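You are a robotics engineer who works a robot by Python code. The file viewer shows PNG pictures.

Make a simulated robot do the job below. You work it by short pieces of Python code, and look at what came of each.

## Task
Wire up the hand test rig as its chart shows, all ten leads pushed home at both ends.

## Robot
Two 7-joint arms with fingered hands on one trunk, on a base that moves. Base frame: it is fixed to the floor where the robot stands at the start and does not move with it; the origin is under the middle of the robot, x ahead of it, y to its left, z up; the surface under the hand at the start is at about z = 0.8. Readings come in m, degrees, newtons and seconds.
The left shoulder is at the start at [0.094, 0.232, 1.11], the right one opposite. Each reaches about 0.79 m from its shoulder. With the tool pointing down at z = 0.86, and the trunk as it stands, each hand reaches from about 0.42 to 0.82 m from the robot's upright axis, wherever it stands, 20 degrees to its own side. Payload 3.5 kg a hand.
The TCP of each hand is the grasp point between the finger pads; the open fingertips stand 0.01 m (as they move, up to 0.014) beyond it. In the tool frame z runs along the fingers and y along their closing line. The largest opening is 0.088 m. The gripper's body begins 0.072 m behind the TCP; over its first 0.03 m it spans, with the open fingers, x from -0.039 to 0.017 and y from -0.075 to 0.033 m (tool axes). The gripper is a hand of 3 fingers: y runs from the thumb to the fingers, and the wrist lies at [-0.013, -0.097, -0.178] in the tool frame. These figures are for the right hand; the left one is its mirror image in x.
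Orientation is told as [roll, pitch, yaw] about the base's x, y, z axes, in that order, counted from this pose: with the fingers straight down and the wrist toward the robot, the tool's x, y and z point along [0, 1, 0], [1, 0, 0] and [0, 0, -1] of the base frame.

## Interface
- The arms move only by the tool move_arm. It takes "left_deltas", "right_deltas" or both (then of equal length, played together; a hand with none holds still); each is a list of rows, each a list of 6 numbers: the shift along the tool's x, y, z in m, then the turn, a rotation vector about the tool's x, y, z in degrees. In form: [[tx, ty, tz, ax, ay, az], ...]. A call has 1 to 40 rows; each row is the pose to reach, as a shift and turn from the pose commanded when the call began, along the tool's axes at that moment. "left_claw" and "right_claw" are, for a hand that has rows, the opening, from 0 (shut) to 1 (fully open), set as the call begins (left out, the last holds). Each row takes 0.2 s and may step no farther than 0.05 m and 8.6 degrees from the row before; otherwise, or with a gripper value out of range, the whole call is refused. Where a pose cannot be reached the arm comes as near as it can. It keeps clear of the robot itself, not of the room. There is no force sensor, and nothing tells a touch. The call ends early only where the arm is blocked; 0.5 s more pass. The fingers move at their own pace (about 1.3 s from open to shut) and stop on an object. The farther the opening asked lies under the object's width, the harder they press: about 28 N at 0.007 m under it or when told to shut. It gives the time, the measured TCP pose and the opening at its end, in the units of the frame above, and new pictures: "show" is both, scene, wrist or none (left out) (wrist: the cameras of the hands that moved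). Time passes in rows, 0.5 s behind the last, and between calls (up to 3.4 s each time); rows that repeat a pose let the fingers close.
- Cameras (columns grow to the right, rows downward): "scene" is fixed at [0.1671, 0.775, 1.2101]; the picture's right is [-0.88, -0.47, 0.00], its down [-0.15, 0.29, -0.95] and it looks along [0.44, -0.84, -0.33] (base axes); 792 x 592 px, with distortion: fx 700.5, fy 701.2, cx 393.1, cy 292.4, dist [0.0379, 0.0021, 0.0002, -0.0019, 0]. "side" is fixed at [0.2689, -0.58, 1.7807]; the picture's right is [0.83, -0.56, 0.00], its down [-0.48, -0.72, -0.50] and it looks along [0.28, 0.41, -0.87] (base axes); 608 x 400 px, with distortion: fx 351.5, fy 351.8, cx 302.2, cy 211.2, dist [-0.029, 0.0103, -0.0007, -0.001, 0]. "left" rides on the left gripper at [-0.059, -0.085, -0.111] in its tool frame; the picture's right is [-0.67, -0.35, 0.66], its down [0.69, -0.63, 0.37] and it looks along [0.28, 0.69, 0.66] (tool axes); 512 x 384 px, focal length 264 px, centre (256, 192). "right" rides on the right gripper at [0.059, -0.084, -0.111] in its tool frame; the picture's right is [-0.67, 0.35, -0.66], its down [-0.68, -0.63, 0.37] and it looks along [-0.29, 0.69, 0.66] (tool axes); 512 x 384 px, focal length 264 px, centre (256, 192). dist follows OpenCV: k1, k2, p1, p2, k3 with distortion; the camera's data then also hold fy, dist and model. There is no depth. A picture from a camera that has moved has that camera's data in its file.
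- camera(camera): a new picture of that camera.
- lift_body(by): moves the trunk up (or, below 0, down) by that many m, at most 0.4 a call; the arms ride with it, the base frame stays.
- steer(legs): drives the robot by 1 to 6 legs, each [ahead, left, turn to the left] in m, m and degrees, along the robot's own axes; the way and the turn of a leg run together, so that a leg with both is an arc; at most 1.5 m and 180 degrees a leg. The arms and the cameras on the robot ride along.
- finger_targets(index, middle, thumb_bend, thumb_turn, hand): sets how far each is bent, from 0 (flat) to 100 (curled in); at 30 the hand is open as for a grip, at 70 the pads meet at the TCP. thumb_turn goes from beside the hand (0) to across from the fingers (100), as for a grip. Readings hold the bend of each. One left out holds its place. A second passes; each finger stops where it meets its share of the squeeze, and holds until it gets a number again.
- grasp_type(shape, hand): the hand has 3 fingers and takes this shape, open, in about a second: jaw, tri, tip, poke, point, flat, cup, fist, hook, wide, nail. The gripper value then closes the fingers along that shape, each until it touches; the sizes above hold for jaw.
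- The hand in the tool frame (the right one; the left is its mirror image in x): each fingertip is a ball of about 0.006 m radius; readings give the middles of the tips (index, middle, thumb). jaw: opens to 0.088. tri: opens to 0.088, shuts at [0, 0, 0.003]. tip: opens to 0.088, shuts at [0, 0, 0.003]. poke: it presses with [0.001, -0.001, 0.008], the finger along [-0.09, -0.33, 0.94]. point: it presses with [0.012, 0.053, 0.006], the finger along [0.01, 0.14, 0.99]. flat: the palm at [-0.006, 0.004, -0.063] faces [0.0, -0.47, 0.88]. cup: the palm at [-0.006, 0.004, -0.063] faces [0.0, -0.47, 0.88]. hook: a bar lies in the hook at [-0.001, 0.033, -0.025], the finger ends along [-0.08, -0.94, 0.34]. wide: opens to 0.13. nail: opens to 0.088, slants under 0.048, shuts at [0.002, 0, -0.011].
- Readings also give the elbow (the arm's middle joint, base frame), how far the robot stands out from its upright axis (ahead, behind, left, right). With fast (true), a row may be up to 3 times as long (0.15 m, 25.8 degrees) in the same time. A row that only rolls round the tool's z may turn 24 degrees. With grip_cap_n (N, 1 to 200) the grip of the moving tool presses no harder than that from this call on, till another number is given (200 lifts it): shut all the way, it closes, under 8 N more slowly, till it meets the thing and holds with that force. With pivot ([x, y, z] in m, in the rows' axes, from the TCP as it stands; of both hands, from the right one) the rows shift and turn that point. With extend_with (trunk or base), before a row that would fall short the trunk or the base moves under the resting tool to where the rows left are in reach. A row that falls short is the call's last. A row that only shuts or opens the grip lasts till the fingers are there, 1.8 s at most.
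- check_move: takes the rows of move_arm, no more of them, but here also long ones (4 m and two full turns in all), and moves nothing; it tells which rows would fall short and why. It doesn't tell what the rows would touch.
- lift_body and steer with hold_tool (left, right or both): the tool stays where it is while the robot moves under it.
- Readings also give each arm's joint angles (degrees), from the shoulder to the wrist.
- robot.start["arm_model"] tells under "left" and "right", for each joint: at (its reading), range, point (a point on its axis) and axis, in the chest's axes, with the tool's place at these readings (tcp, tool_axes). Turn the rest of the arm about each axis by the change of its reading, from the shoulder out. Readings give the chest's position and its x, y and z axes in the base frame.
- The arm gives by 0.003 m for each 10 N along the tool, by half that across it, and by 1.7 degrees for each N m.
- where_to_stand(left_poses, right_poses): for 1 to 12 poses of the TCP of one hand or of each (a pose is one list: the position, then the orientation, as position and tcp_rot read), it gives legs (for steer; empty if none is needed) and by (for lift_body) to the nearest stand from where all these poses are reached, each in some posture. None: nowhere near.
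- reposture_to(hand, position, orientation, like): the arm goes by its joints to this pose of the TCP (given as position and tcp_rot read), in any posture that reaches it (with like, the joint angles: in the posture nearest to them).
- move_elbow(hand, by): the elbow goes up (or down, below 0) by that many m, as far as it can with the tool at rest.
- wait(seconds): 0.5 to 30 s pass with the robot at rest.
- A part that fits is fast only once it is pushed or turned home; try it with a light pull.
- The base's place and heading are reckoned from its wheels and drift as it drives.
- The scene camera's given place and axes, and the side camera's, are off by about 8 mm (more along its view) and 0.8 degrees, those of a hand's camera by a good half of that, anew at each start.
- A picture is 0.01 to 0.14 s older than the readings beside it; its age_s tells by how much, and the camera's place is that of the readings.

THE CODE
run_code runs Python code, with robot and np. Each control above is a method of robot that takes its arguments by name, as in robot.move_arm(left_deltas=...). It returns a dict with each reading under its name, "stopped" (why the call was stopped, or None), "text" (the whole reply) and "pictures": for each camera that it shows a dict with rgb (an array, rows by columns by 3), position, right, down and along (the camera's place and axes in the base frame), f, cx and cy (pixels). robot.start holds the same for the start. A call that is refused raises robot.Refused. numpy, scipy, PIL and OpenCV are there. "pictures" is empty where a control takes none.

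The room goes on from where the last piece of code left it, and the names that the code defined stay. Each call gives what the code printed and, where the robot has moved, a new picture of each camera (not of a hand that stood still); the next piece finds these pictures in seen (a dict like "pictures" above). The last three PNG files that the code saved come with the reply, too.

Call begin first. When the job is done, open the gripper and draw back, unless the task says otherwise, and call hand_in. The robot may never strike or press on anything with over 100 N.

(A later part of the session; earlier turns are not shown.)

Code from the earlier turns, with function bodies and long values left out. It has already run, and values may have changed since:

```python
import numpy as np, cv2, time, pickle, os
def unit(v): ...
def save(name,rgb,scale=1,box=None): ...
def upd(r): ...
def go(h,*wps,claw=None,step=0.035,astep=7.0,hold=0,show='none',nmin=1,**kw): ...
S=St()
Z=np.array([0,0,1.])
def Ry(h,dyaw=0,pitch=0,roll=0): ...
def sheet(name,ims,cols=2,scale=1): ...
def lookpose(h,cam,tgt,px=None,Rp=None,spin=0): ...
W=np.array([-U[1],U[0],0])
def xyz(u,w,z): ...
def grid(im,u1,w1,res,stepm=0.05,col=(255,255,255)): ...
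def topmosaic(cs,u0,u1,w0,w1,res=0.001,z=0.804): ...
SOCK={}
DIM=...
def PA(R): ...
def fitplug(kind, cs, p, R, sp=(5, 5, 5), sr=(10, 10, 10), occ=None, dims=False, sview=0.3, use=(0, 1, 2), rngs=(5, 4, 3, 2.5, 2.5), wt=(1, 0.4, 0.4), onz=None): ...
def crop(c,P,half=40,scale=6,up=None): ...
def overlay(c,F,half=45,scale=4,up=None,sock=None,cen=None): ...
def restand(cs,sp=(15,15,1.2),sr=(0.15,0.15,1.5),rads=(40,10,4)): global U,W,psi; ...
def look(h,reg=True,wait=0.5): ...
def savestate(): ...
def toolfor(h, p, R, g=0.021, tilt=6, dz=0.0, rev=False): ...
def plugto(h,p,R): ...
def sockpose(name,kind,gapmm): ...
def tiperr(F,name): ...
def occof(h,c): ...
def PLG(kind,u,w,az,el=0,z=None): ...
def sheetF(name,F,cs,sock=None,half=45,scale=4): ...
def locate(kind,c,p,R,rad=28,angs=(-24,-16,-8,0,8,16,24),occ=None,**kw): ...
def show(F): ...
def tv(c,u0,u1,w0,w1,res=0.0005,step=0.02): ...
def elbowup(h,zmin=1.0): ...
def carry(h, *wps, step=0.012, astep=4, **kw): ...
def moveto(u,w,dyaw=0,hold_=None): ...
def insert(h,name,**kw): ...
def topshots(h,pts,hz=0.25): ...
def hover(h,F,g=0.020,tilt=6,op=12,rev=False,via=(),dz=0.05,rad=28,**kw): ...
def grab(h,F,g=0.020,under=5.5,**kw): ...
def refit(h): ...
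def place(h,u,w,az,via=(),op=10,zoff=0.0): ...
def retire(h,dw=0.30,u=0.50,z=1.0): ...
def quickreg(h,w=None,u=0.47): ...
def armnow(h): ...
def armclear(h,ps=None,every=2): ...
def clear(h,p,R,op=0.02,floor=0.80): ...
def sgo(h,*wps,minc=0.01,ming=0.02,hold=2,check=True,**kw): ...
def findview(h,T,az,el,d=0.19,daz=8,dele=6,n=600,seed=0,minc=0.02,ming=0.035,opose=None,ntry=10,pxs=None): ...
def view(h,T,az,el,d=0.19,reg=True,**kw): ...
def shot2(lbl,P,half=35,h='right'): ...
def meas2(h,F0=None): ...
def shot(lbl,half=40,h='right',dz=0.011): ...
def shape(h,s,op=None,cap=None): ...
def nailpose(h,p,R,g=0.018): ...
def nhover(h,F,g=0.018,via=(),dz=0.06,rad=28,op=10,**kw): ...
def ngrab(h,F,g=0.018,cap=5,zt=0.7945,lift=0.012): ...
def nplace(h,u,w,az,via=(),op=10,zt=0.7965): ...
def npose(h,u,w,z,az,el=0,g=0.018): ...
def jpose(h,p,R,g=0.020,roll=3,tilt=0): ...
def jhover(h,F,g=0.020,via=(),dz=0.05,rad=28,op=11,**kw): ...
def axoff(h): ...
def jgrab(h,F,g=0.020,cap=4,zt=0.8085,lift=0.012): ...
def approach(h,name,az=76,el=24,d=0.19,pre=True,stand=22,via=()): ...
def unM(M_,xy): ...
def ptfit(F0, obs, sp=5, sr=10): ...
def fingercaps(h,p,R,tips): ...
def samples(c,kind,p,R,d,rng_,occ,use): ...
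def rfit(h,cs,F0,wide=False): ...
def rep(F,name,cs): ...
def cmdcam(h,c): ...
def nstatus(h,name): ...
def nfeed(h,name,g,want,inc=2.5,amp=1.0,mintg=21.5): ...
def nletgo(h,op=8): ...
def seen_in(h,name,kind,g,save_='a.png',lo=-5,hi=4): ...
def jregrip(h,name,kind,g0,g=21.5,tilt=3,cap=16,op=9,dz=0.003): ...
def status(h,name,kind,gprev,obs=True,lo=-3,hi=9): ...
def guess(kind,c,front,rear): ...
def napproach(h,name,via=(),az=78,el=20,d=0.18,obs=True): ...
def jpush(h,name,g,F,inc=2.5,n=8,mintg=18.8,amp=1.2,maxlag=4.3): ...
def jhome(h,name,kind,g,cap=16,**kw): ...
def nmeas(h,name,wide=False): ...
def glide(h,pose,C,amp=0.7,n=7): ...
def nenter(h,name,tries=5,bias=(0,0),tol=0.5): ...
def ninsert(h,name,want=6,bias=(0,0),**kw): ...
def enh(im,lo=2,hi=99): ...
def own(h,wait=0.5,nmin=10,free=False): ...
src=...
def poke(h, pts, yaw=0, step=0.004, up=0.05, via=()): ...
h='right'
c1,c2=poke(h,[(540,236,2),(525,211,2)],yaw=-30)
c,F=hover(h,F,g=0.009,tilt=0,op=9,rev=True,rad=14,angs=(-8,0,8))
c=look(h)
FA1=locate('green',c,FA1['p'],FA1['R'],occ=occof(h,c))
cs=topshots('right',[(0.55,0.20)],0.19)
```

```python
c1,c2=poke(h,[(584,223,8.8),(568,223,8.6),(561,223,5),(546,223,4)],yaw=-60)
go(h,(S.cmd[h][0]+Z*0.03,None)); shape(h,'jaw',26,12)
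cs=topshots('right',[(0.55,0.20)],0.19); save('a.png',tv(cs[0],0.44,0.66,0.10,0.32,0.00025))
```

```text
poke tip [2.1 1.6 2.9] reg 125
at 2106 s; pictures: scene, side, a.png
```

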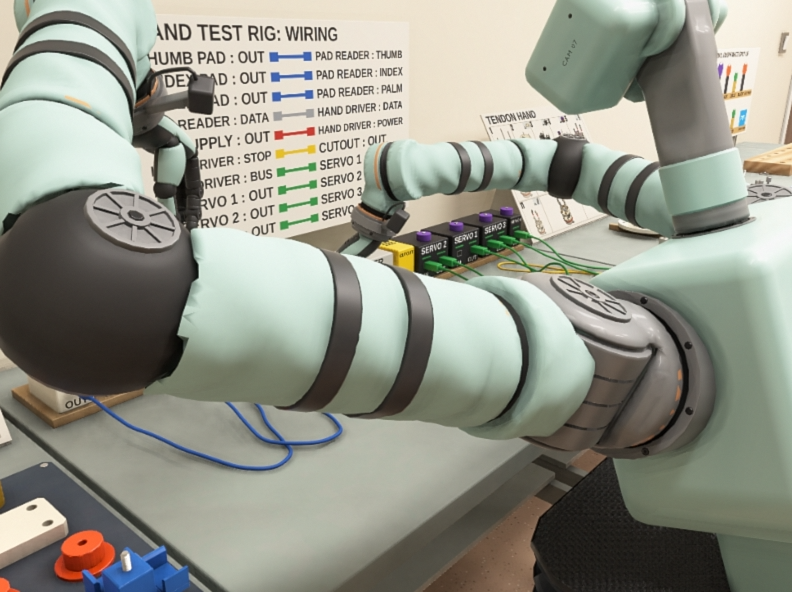

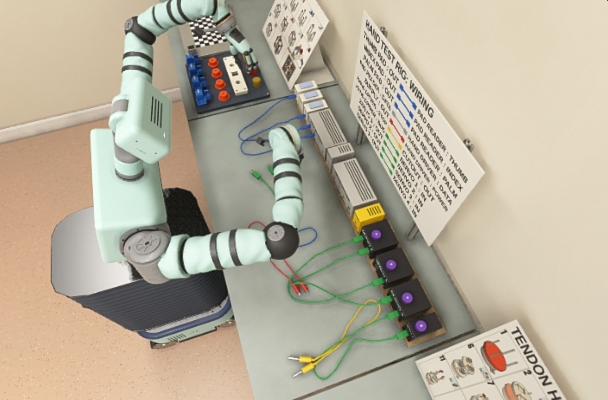

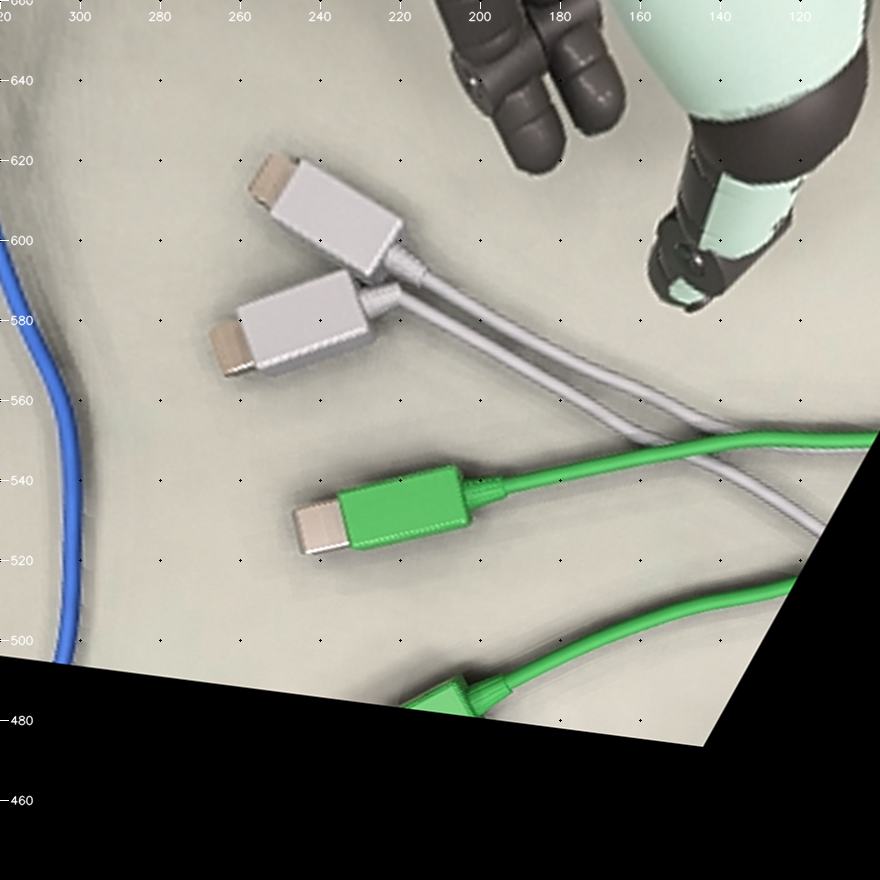

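```python
retire('right',0.36); h='left'
F=PLG('green',529.5,233.5,102); gp,gR=toolfor(h,F['p'],F['R'],0.02,6)
go(h,(None,None),claw=0.3,hold=1,grip_cap_n=200)
c,F=hover(h,F,g=0.020,tilt=6,op=10,via=[(gp+Z*0.14+W*0.03,gR)],rad=16); save('a.png',overlay(c,F,60,5)); assert F['q']>0.7
c,Fb=grab(h,F,g=0.020,tilt=6,under=5.5,lift=0.015)
carry(h,(545,225,865,95),(610,170,885,60),(650,70,885,20),(650,-20,880,0))
c,F=refit(h)
```

```text
hover front [529.7 232.9 805.7] ang [102.9  -0.   -0.2] n 116 med 0.18 q 0.98 reg 104
held front [530.7 233.8 820.1] ang [100.8  -2.    0.7] n 71 med 0.08 q  [0.02  0.002 0.008] (0.0118, [[-4.3, 11.0, 2.9], [8.8, 11.4, 3.3], [0.9, -11.1, 1.3]], [66.0, 65.0, 65.0, 100.0])
refit front [650.9 -20.8 881.3] ang [0.6 1.6 2.6] n 69 med 0.15 q  0.0108
   inhand [0.02  0.002 0.008] tilt 6.5
at 2129 s; pictures: scene, right, left, side, a.png
```

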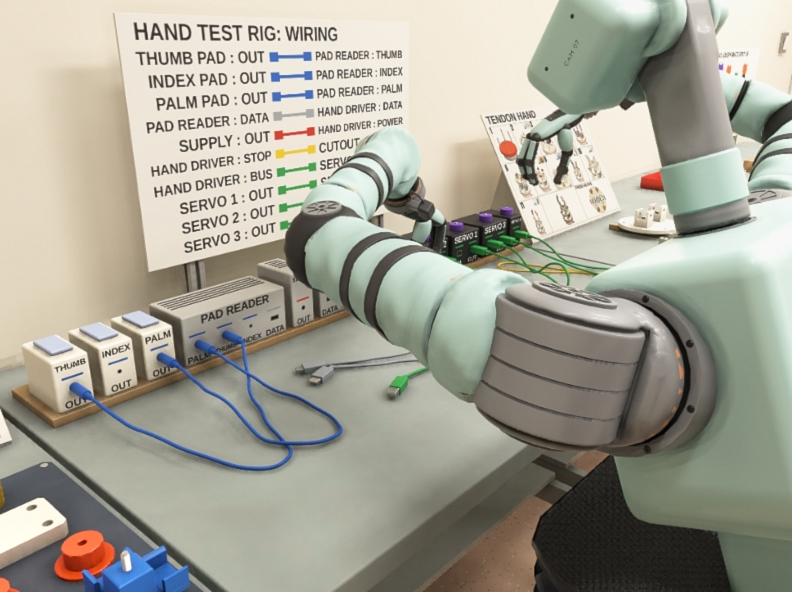

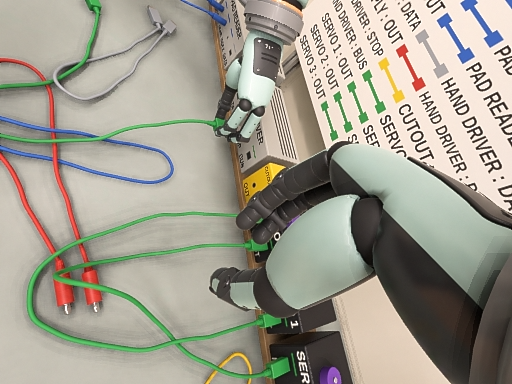

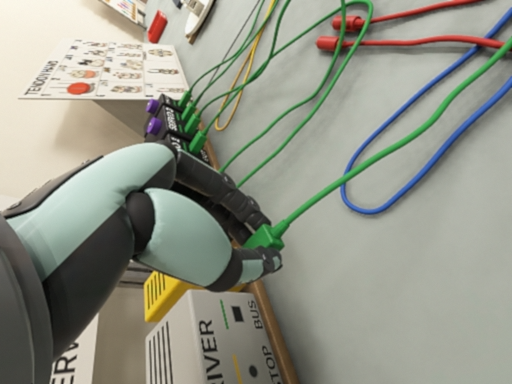

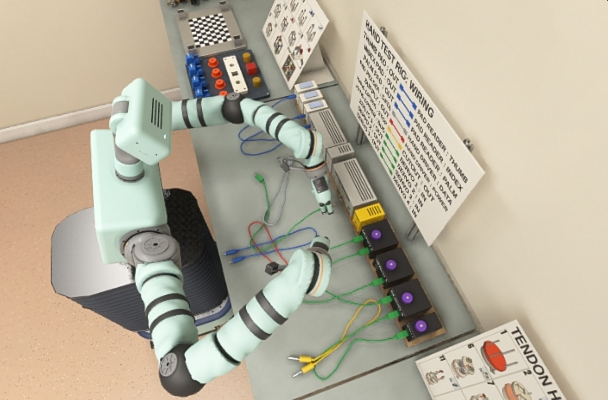

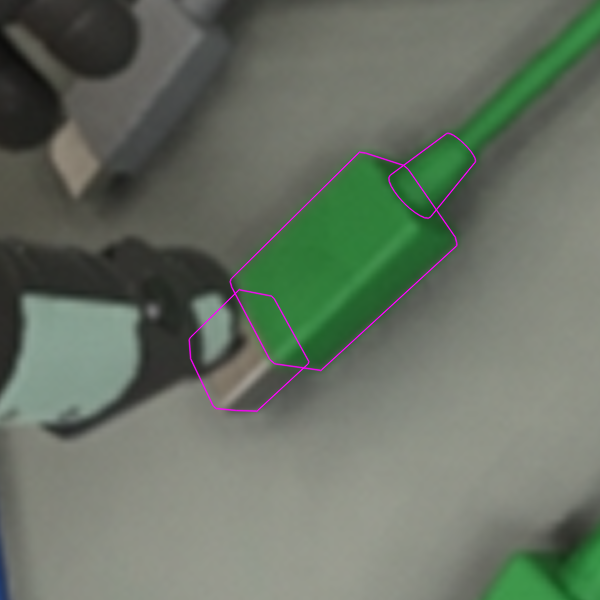

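```python
retire('right',0.30,0.5,1.04)
moveto(0.035,-0.16,hold_='left')
v=lookpose('right',xyz(0.50,-0.36,1.02),xyz(0.68,-0.30,0.83),(170,170)); sgo('right',v); restand([look('right',False)]); savestate()
retire('right',0.30,0.5,1.04)
F,cs=approach(h,'s1in',via=[(645,-120,885,0),(645,-215,875,0)])
```

```text
base [ 0.035 -0.156  0.245]
restand {'n': 113, 'med': 0.07, 'dx': array([-2.39, -1.09,  1.74,  0.07, -0.09, -0.06]), 'sd': array([0.47, 0.43, 0.47, 0.06, 0.11, 0.08])}
 first reg 18 53 n 118 inl 79 tip [-21.06   1.7    2.15] ang [-0.4  4.5  0.7] ax 5.4 2157.4
 reg [17, 52] n 117 inl 78 tip [-7.65 -0.43  0.09] ang [ 0.3 -0.1 -0. ] ax 5.7 2159.4
 reg [0, 50] n 103 inl 60 tip [-4.8  -1.54 -0.95] ang [0.1 1.  0.2] ax 5.2 2160.8
 reg [0, 52] n 118 inl 78 tip [-1.67 -1.29  2.32] ang [-1.7 -1.4 -0.2] ax 5.2 2161.8
 reg [17, 51] n 117 inl 85 tip [-3.38  1.71 -1.33] ang [ 1.9 -0.2 -0.7] ax 5.5 2163.4
 inhand [0.02  0.001 0.006] tilt 2.6 elbows 0.9807 0.9662 0.0102
at 2163 s; pictures: scene, right, left, side, b.png
```

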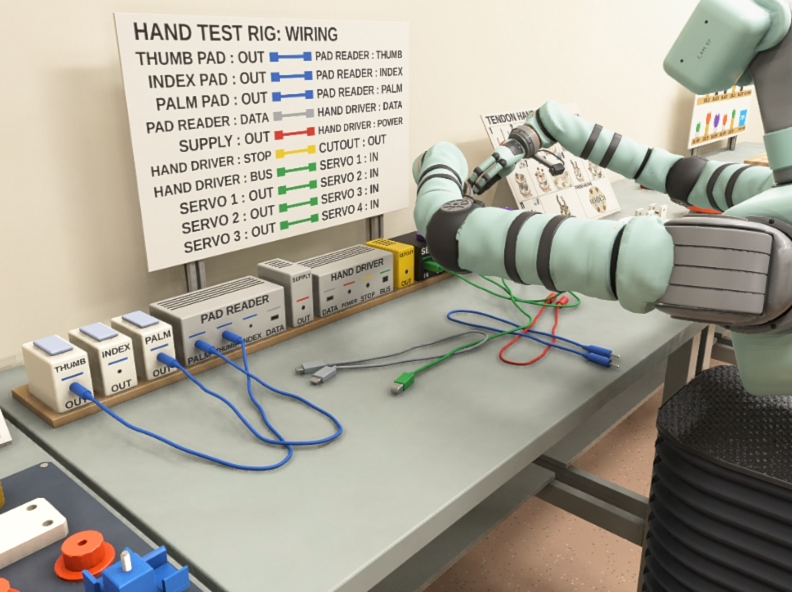

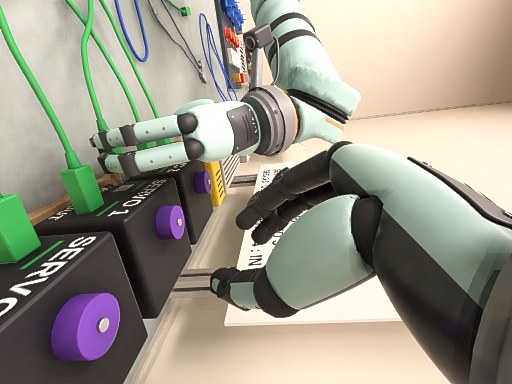

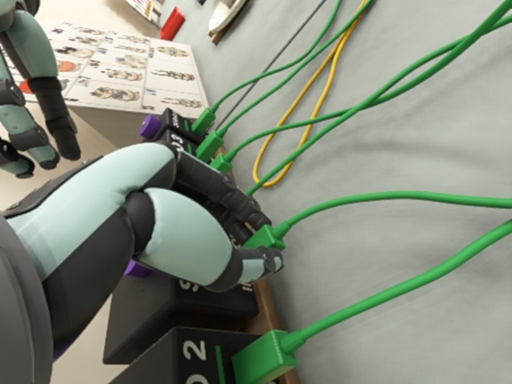

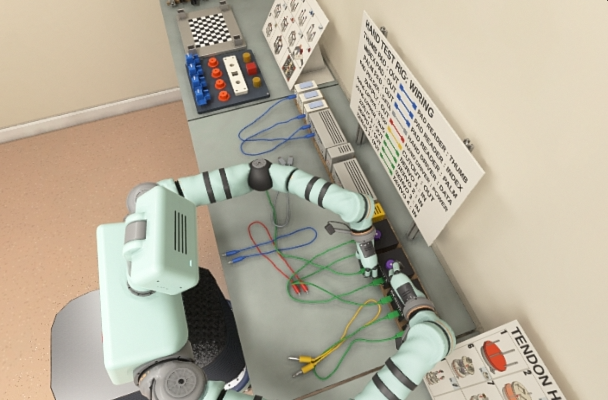

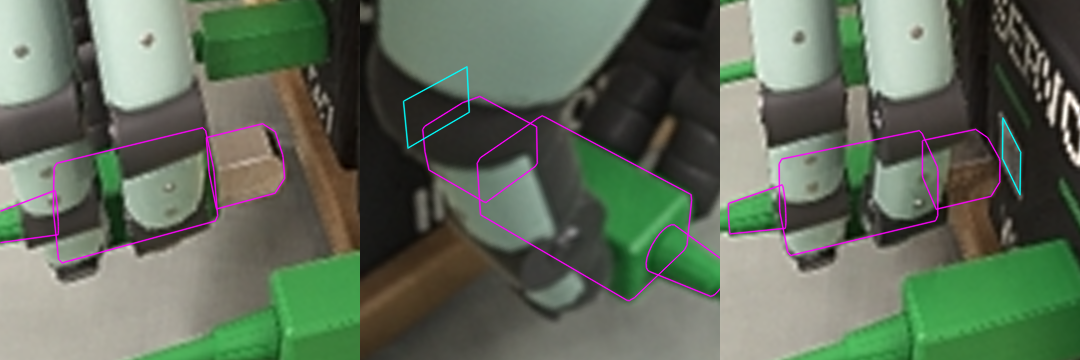

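```python
src='''
def align(h,name,gm=3,n=6,tol=0.5):
    kind=S.held[h]['kind']; L=DIM[kind][3]; C=xyz(*SOCK[name])
    for i in range(n):
        glide(h,plugto(h,*sockpose(name,kind,L+gm)),C,0.5); F,cs=nmeas(h,name); e=tiperr(F,name); a=PA(F['R'])
        if np.hypot(*e[1:])<tol+0.08*i and max(abs(a))<1.6: return True,F,cs
    return False,F,cs
'''
open('lib50.py','w').write(src); exec(src)
ok,F,cs=align(h,'s1in'); sheetF('b.png',F,cs,'s1in',40,6)
if ok: r=insert(h,'s1in')
```

```text
reg [11, 50] n 117 inl 81 tip [-3.04  0.96  0.71] ang [-0.8  1.7  0.1] voff [0.1 0.1]
 reg [12, 52] n 118 inl 88 tip [-2.91 -0.85 -0.38] ang [-1.8 -2.3 -0.1] voff [0.1 0.1]
 reg [15, 52] n 123 inl 92 tip [-3.05 -0.2   0.49] ang [ 0.6  1.  -0.8] voff [0.1 0.1]
 tcp gap 31.3 lag [ 0.3 -0.5 -1. ] | plug gap 11.3 off [-0.1  0.1] ang [0.3 1.4 0.2] n 98 w 0.01 reg [20, 53]
 tcp gap 28.2 lag [ 0.4 -0.4 -1.2] | plug gap 9.4 off [-0.2 -0. ] ang [0.2 2.2 0.8] n 99 w 0.0087 reg [20, 45]
 tcp gap 26.0 lag [-0.4 -0.8 -0.1] | plug gap 7.1 off [-0.3  0.3] ang [1.3 0.7 0. ] n 101 w 0.0086 reg [22, 40]
 tcp gap 24.1 lag [-1.4 -1.1  0.3] | plug gap 6.0 off [-0.3  0.4] ang [ 1.6 -0.5  0.3] n 106 w 0.0089 reg [24, 35]
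 tcp gap 21.1 lag [-1.5 -1.6 -0.8] | plug gap 2.9 off [-0.4  0.2] ang [2.1 0.6 0.1] n 106 w 0.0099 reg [24, 29]
 tcp gap 18.4 lag [-1.7 -1.2 -0.4] | plug gap 0.8 off [-0.2  0.2] ang [ 0.3 -0.2  0. ] n 109 w 0.0097 reg [28, 29]
 tcp gap 16.7 lag [-2.1 -1.2 -0.1] | plug gap 0.6 off [-0.2  0.2] ang [-0.1 -0.6 -0.6] n 116 w 0.0097 reg [30, 29]
VERIFY s1in front [ 714.4 -227.1  840.2] ang [ 0.9 -0.5 -1.2] n 153 med 0.09 q  gap 0.5 [52, 15]
at 2195 s; pictures: scene, left, side, b.png, a.png
```

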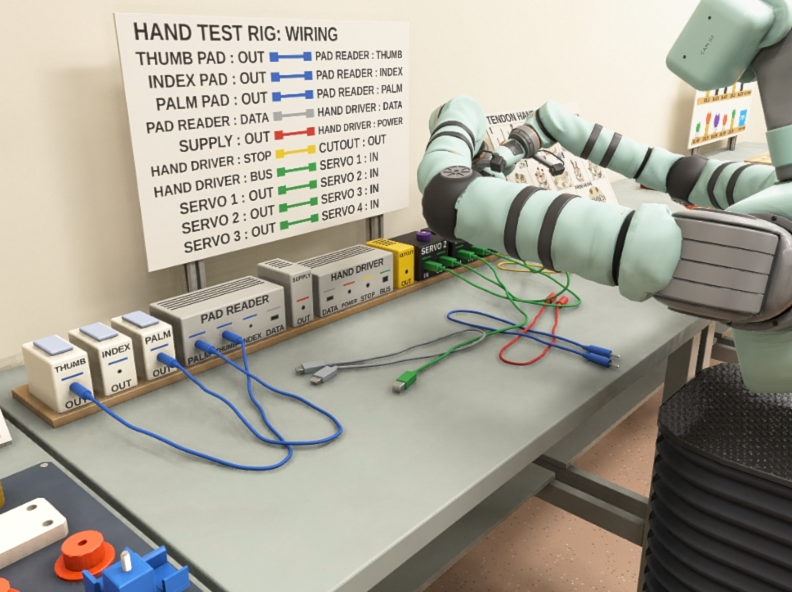

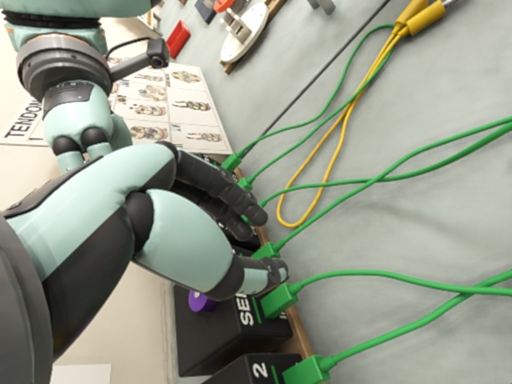

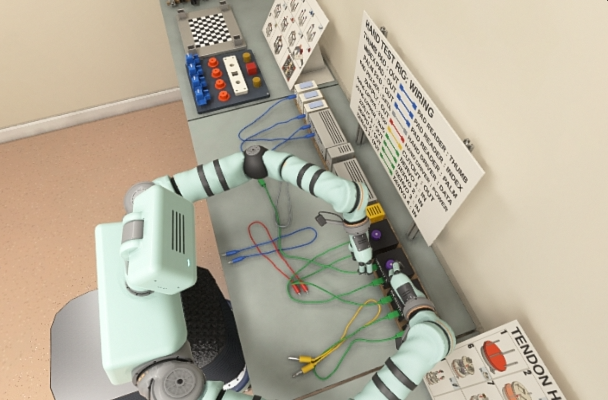

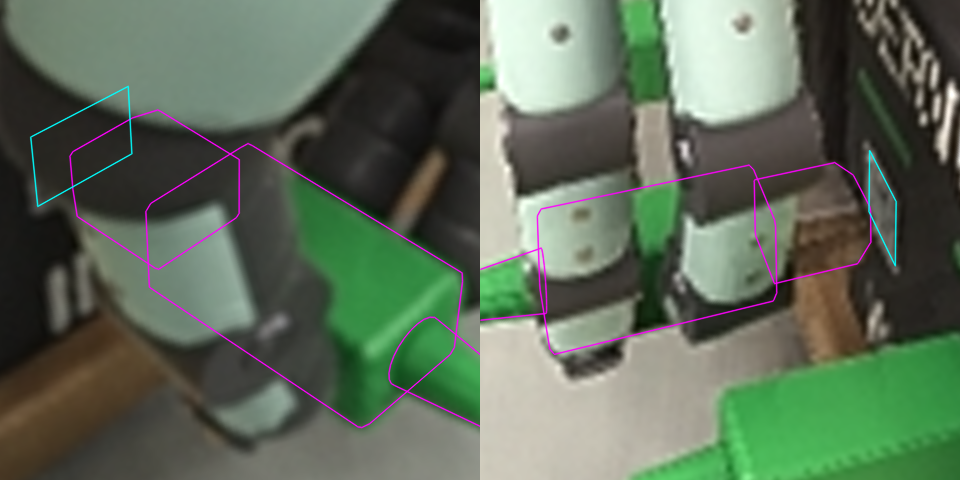

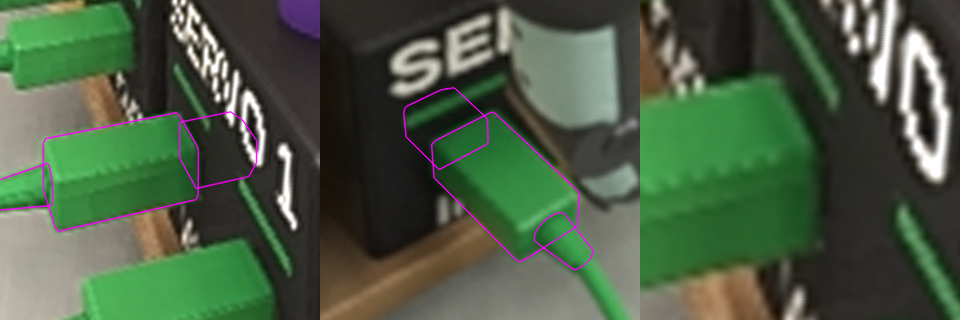

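```python
retire('right',0.30,0.5,1.04); retire('left',0.36,0.5,1.04)
cs=topshots('right',[(0.58,-0.36),(0.43,-0.36),(0.46,-0.17)],0.22); retire('right',0.30,0.5,1.04)
cs+=topshots('left',[(0.46,-0.02),(0.52,0.10)],0.22)
im=grid(topmosaic(cs[:3],0.29,0.72,-0.50,-0.08,0.0004),0.72,-0.08,0.0004,0.02); save('a.png',im)
im=grid(topmosaic(cs[2:],0.29,0.68,-0.24,0.28,0.0004),0.68,0.28,0.0004,0.02); save('b.png',im); CS=cs
```

```text
at 2219 s; pictures: scene, right, left, side, a.png, b.png
```

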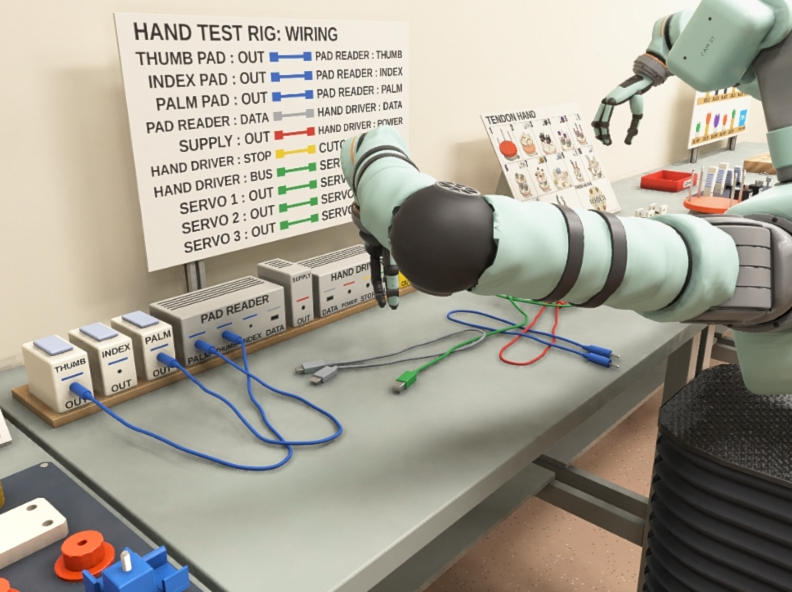

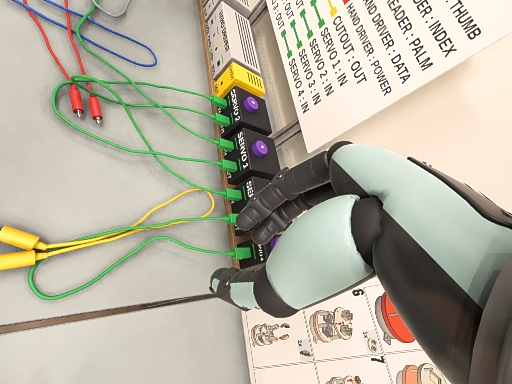

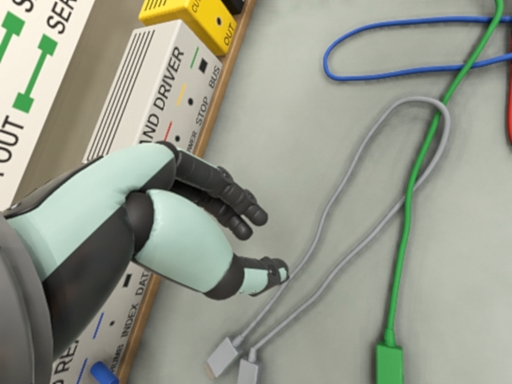

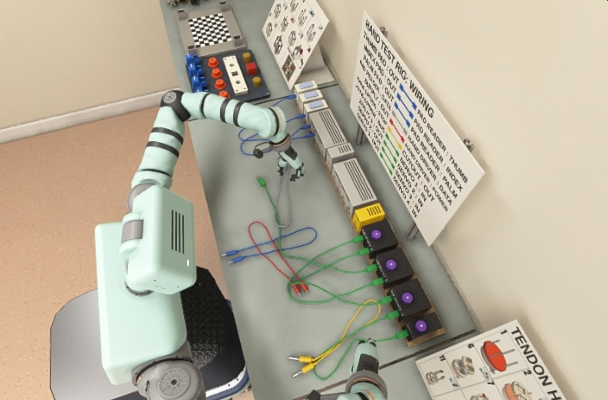

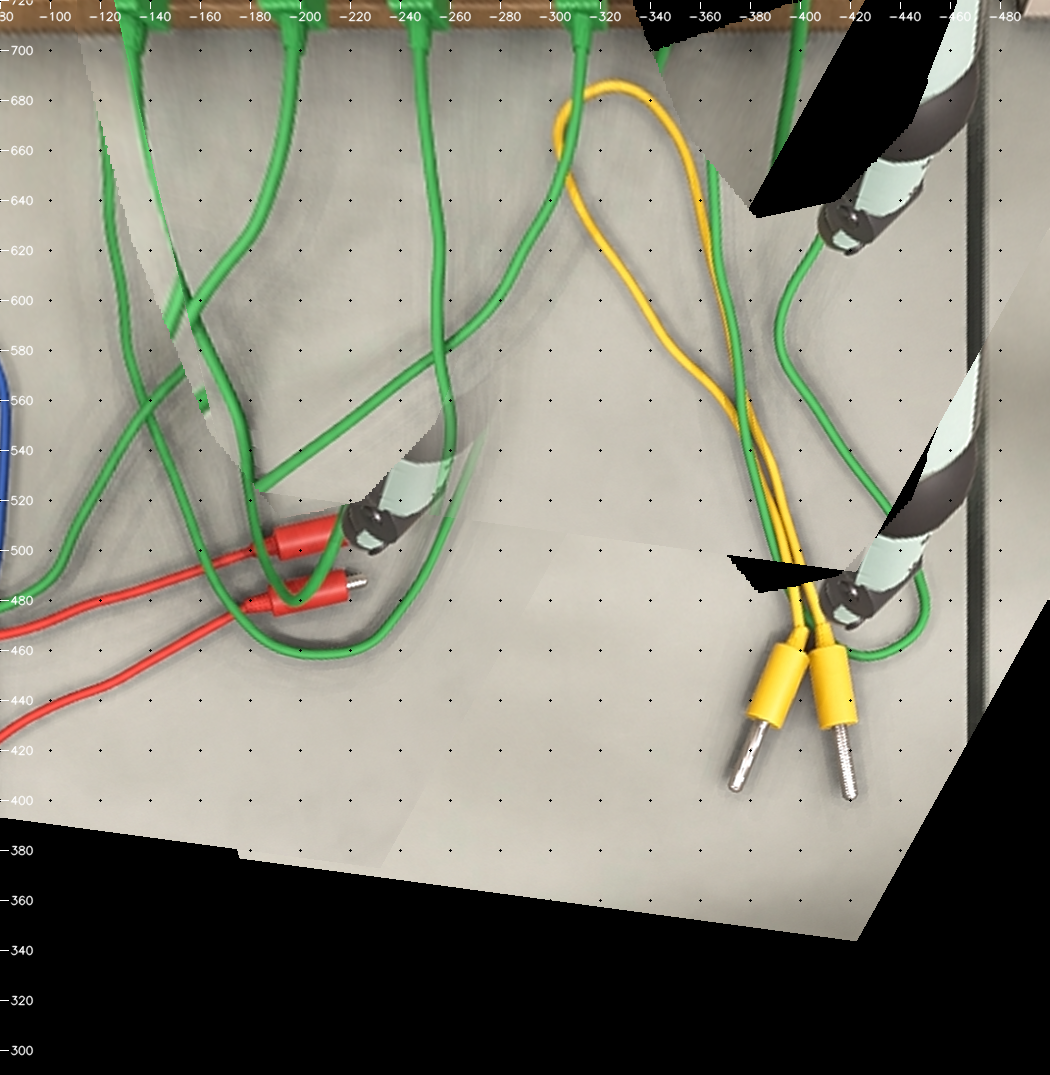

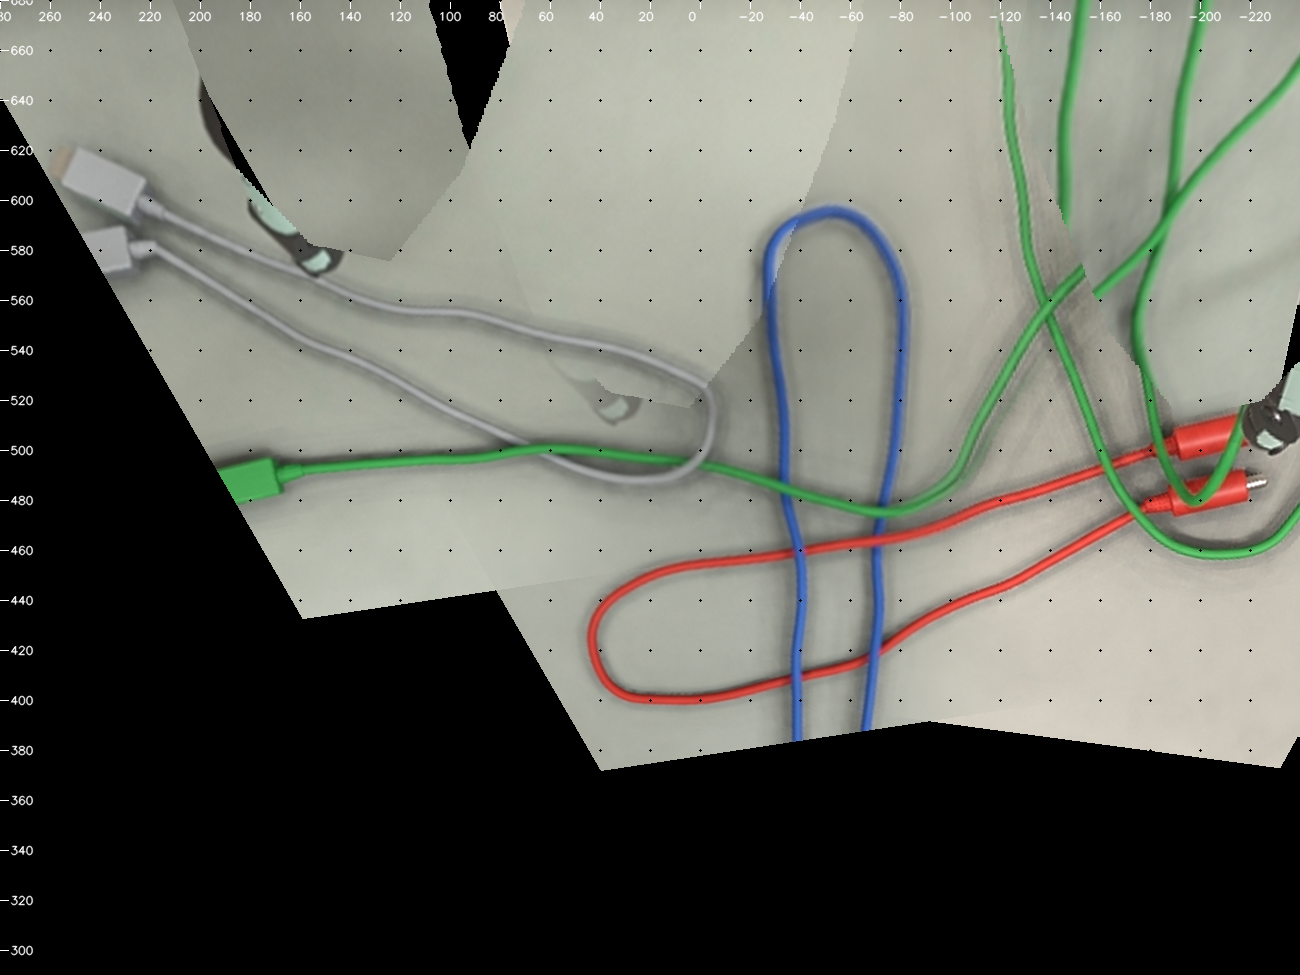

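```python
retire('left',0.30,0.5,1.02); moveto(0.03,0.17); quickreg('right',0.10); retire('left',0.36,0.5,1.04)
T=xyz(0.595,0.245,0.804); cg=[]
cg.append(view('right',T,-20,55,0.14,minc=0.015)); 
cg.append(view('right',xyz(0.715,0.16,0.84),-10,15,0.14,minc=0.015)); retire('right',0.33)
cg.append(view('left',T,95,30,0.13,minc=0.012)); cg.append(view('left',T,45,35,0.14,minc=0.012))
print([c['reg']['n'] for c in cg])
sheet('a.png',[crop(c,T,70,4,Z)[0] for c in (cg[0],cg[2],cg[3])],3)
sheet('b.png',[crop(cg[1],xyz(*SOCK[n]),28,10,Z)[0] for n in ('r_data','supply','d_data')],3)
```

```text
base [ 0.033  0.169 -0.215]
restand {'n': 195, 'med': 0.06, 'dx': array([-0.18,  1.57, -0.02,  0.07,  0.  ,  0.16]), 'sd': array([0.27, 0.17, 0.4 , 0.02, 0.09, 0.02])}
[124, 66, 22, 39]
at 2249 s; pictures: scene, right, left, side, a.png, b.png
```

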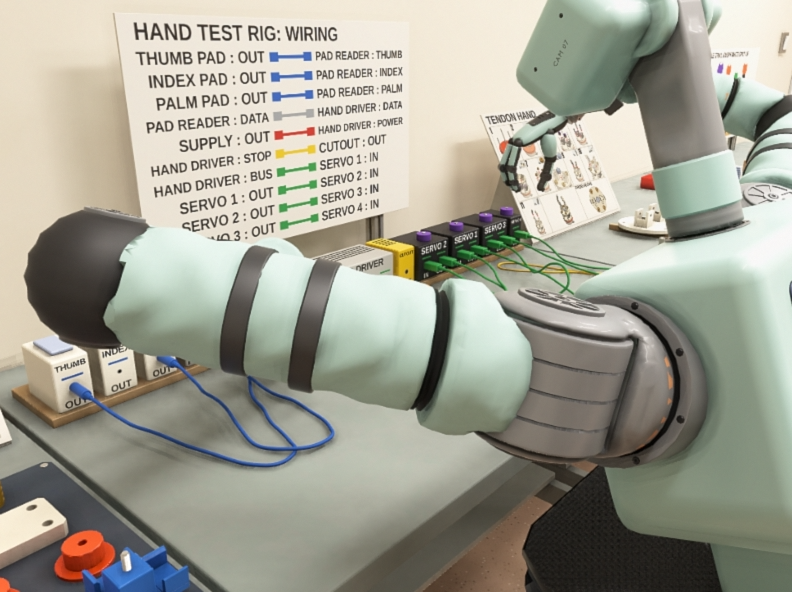

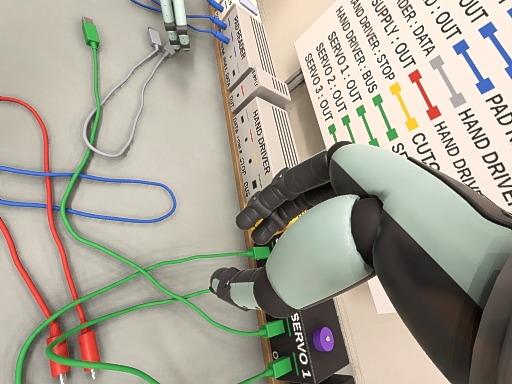

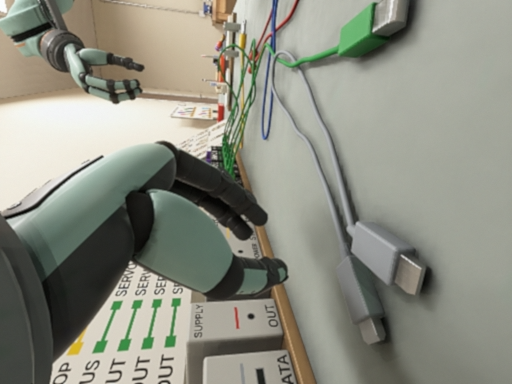

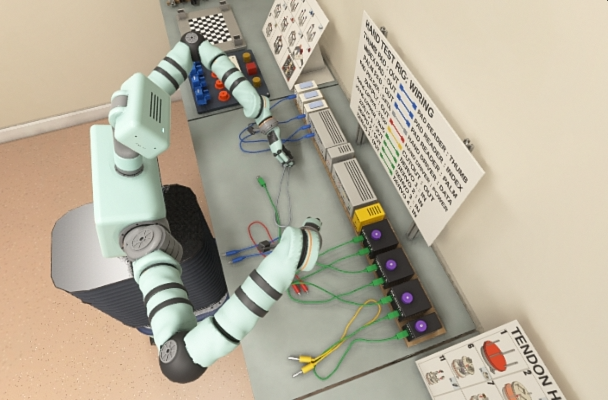

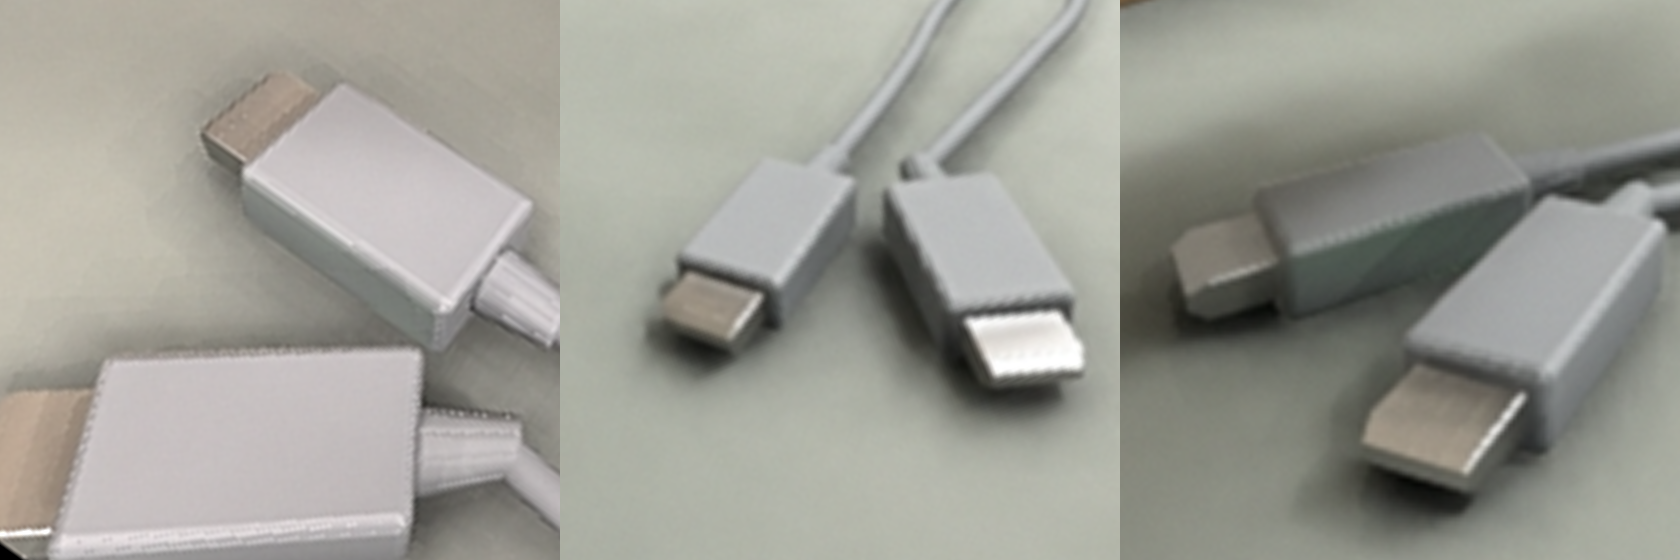

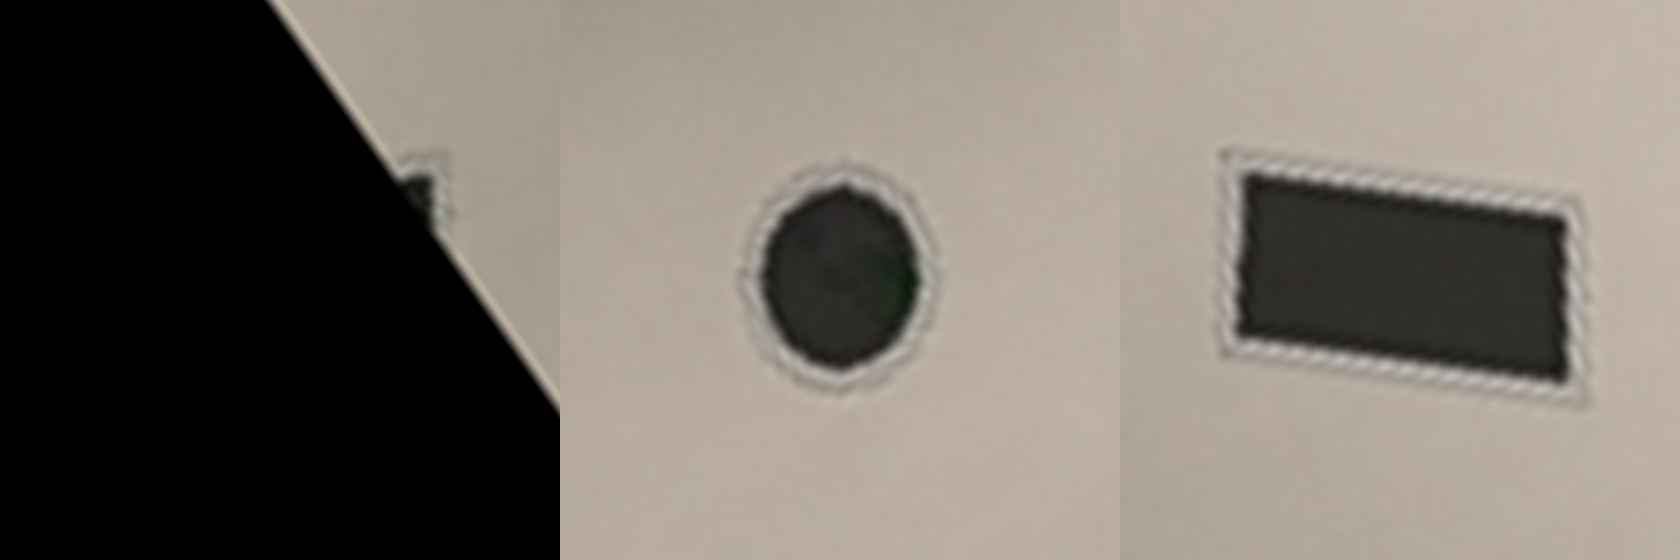

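```python
retire('left',0.33,0.5,1.04)
DIM['grey']=[29,15.5,9,9.5,13,5]
cs3=[cg[0],cg[2],cg[3]]; Fs=[]
for u,w,az in ((574,259,107),(613,248,58)):
    F=PLG('grey',u,w,az); F=fitplug('grey',cs3,F['p'],F['R'],sp=(3,3,0.5),sr=(1,1,6),rngs=(8,6,5,4,3),sview=0.7,wt=(1,1,0.4))
    F=fitplug('grey',cs3,F['p'],F['R'],sp=(3,3,1),sr=(1,1,6),rngs=(4,3,2.5,2.5),sview=0.7,dims=True,wt=(1,1,0.4)); print(show(F),F['d'].round(1),F['inl']); Fs.append(F)
sheet('a.png',[overlay(c,F,70,3.5,Z) for F in Fs for c in cs3],3)
```

```text
front [574.3 255.5 804.4] ang [99.7 -0.3 -1.3] n 473 med 0.22 q  [29.6 16.5  9.7  9.5 12.8  4.5] 253.83391991106575
front [612.8 249.  804.3] ang [65.8  3.  -1.4] n 407 med 0.30 q  [29.5 10.2 13.2  8.4 13.5  4.2] 189.6208934236972
at 2252 s; pictures: scene, left, side, a.png
```

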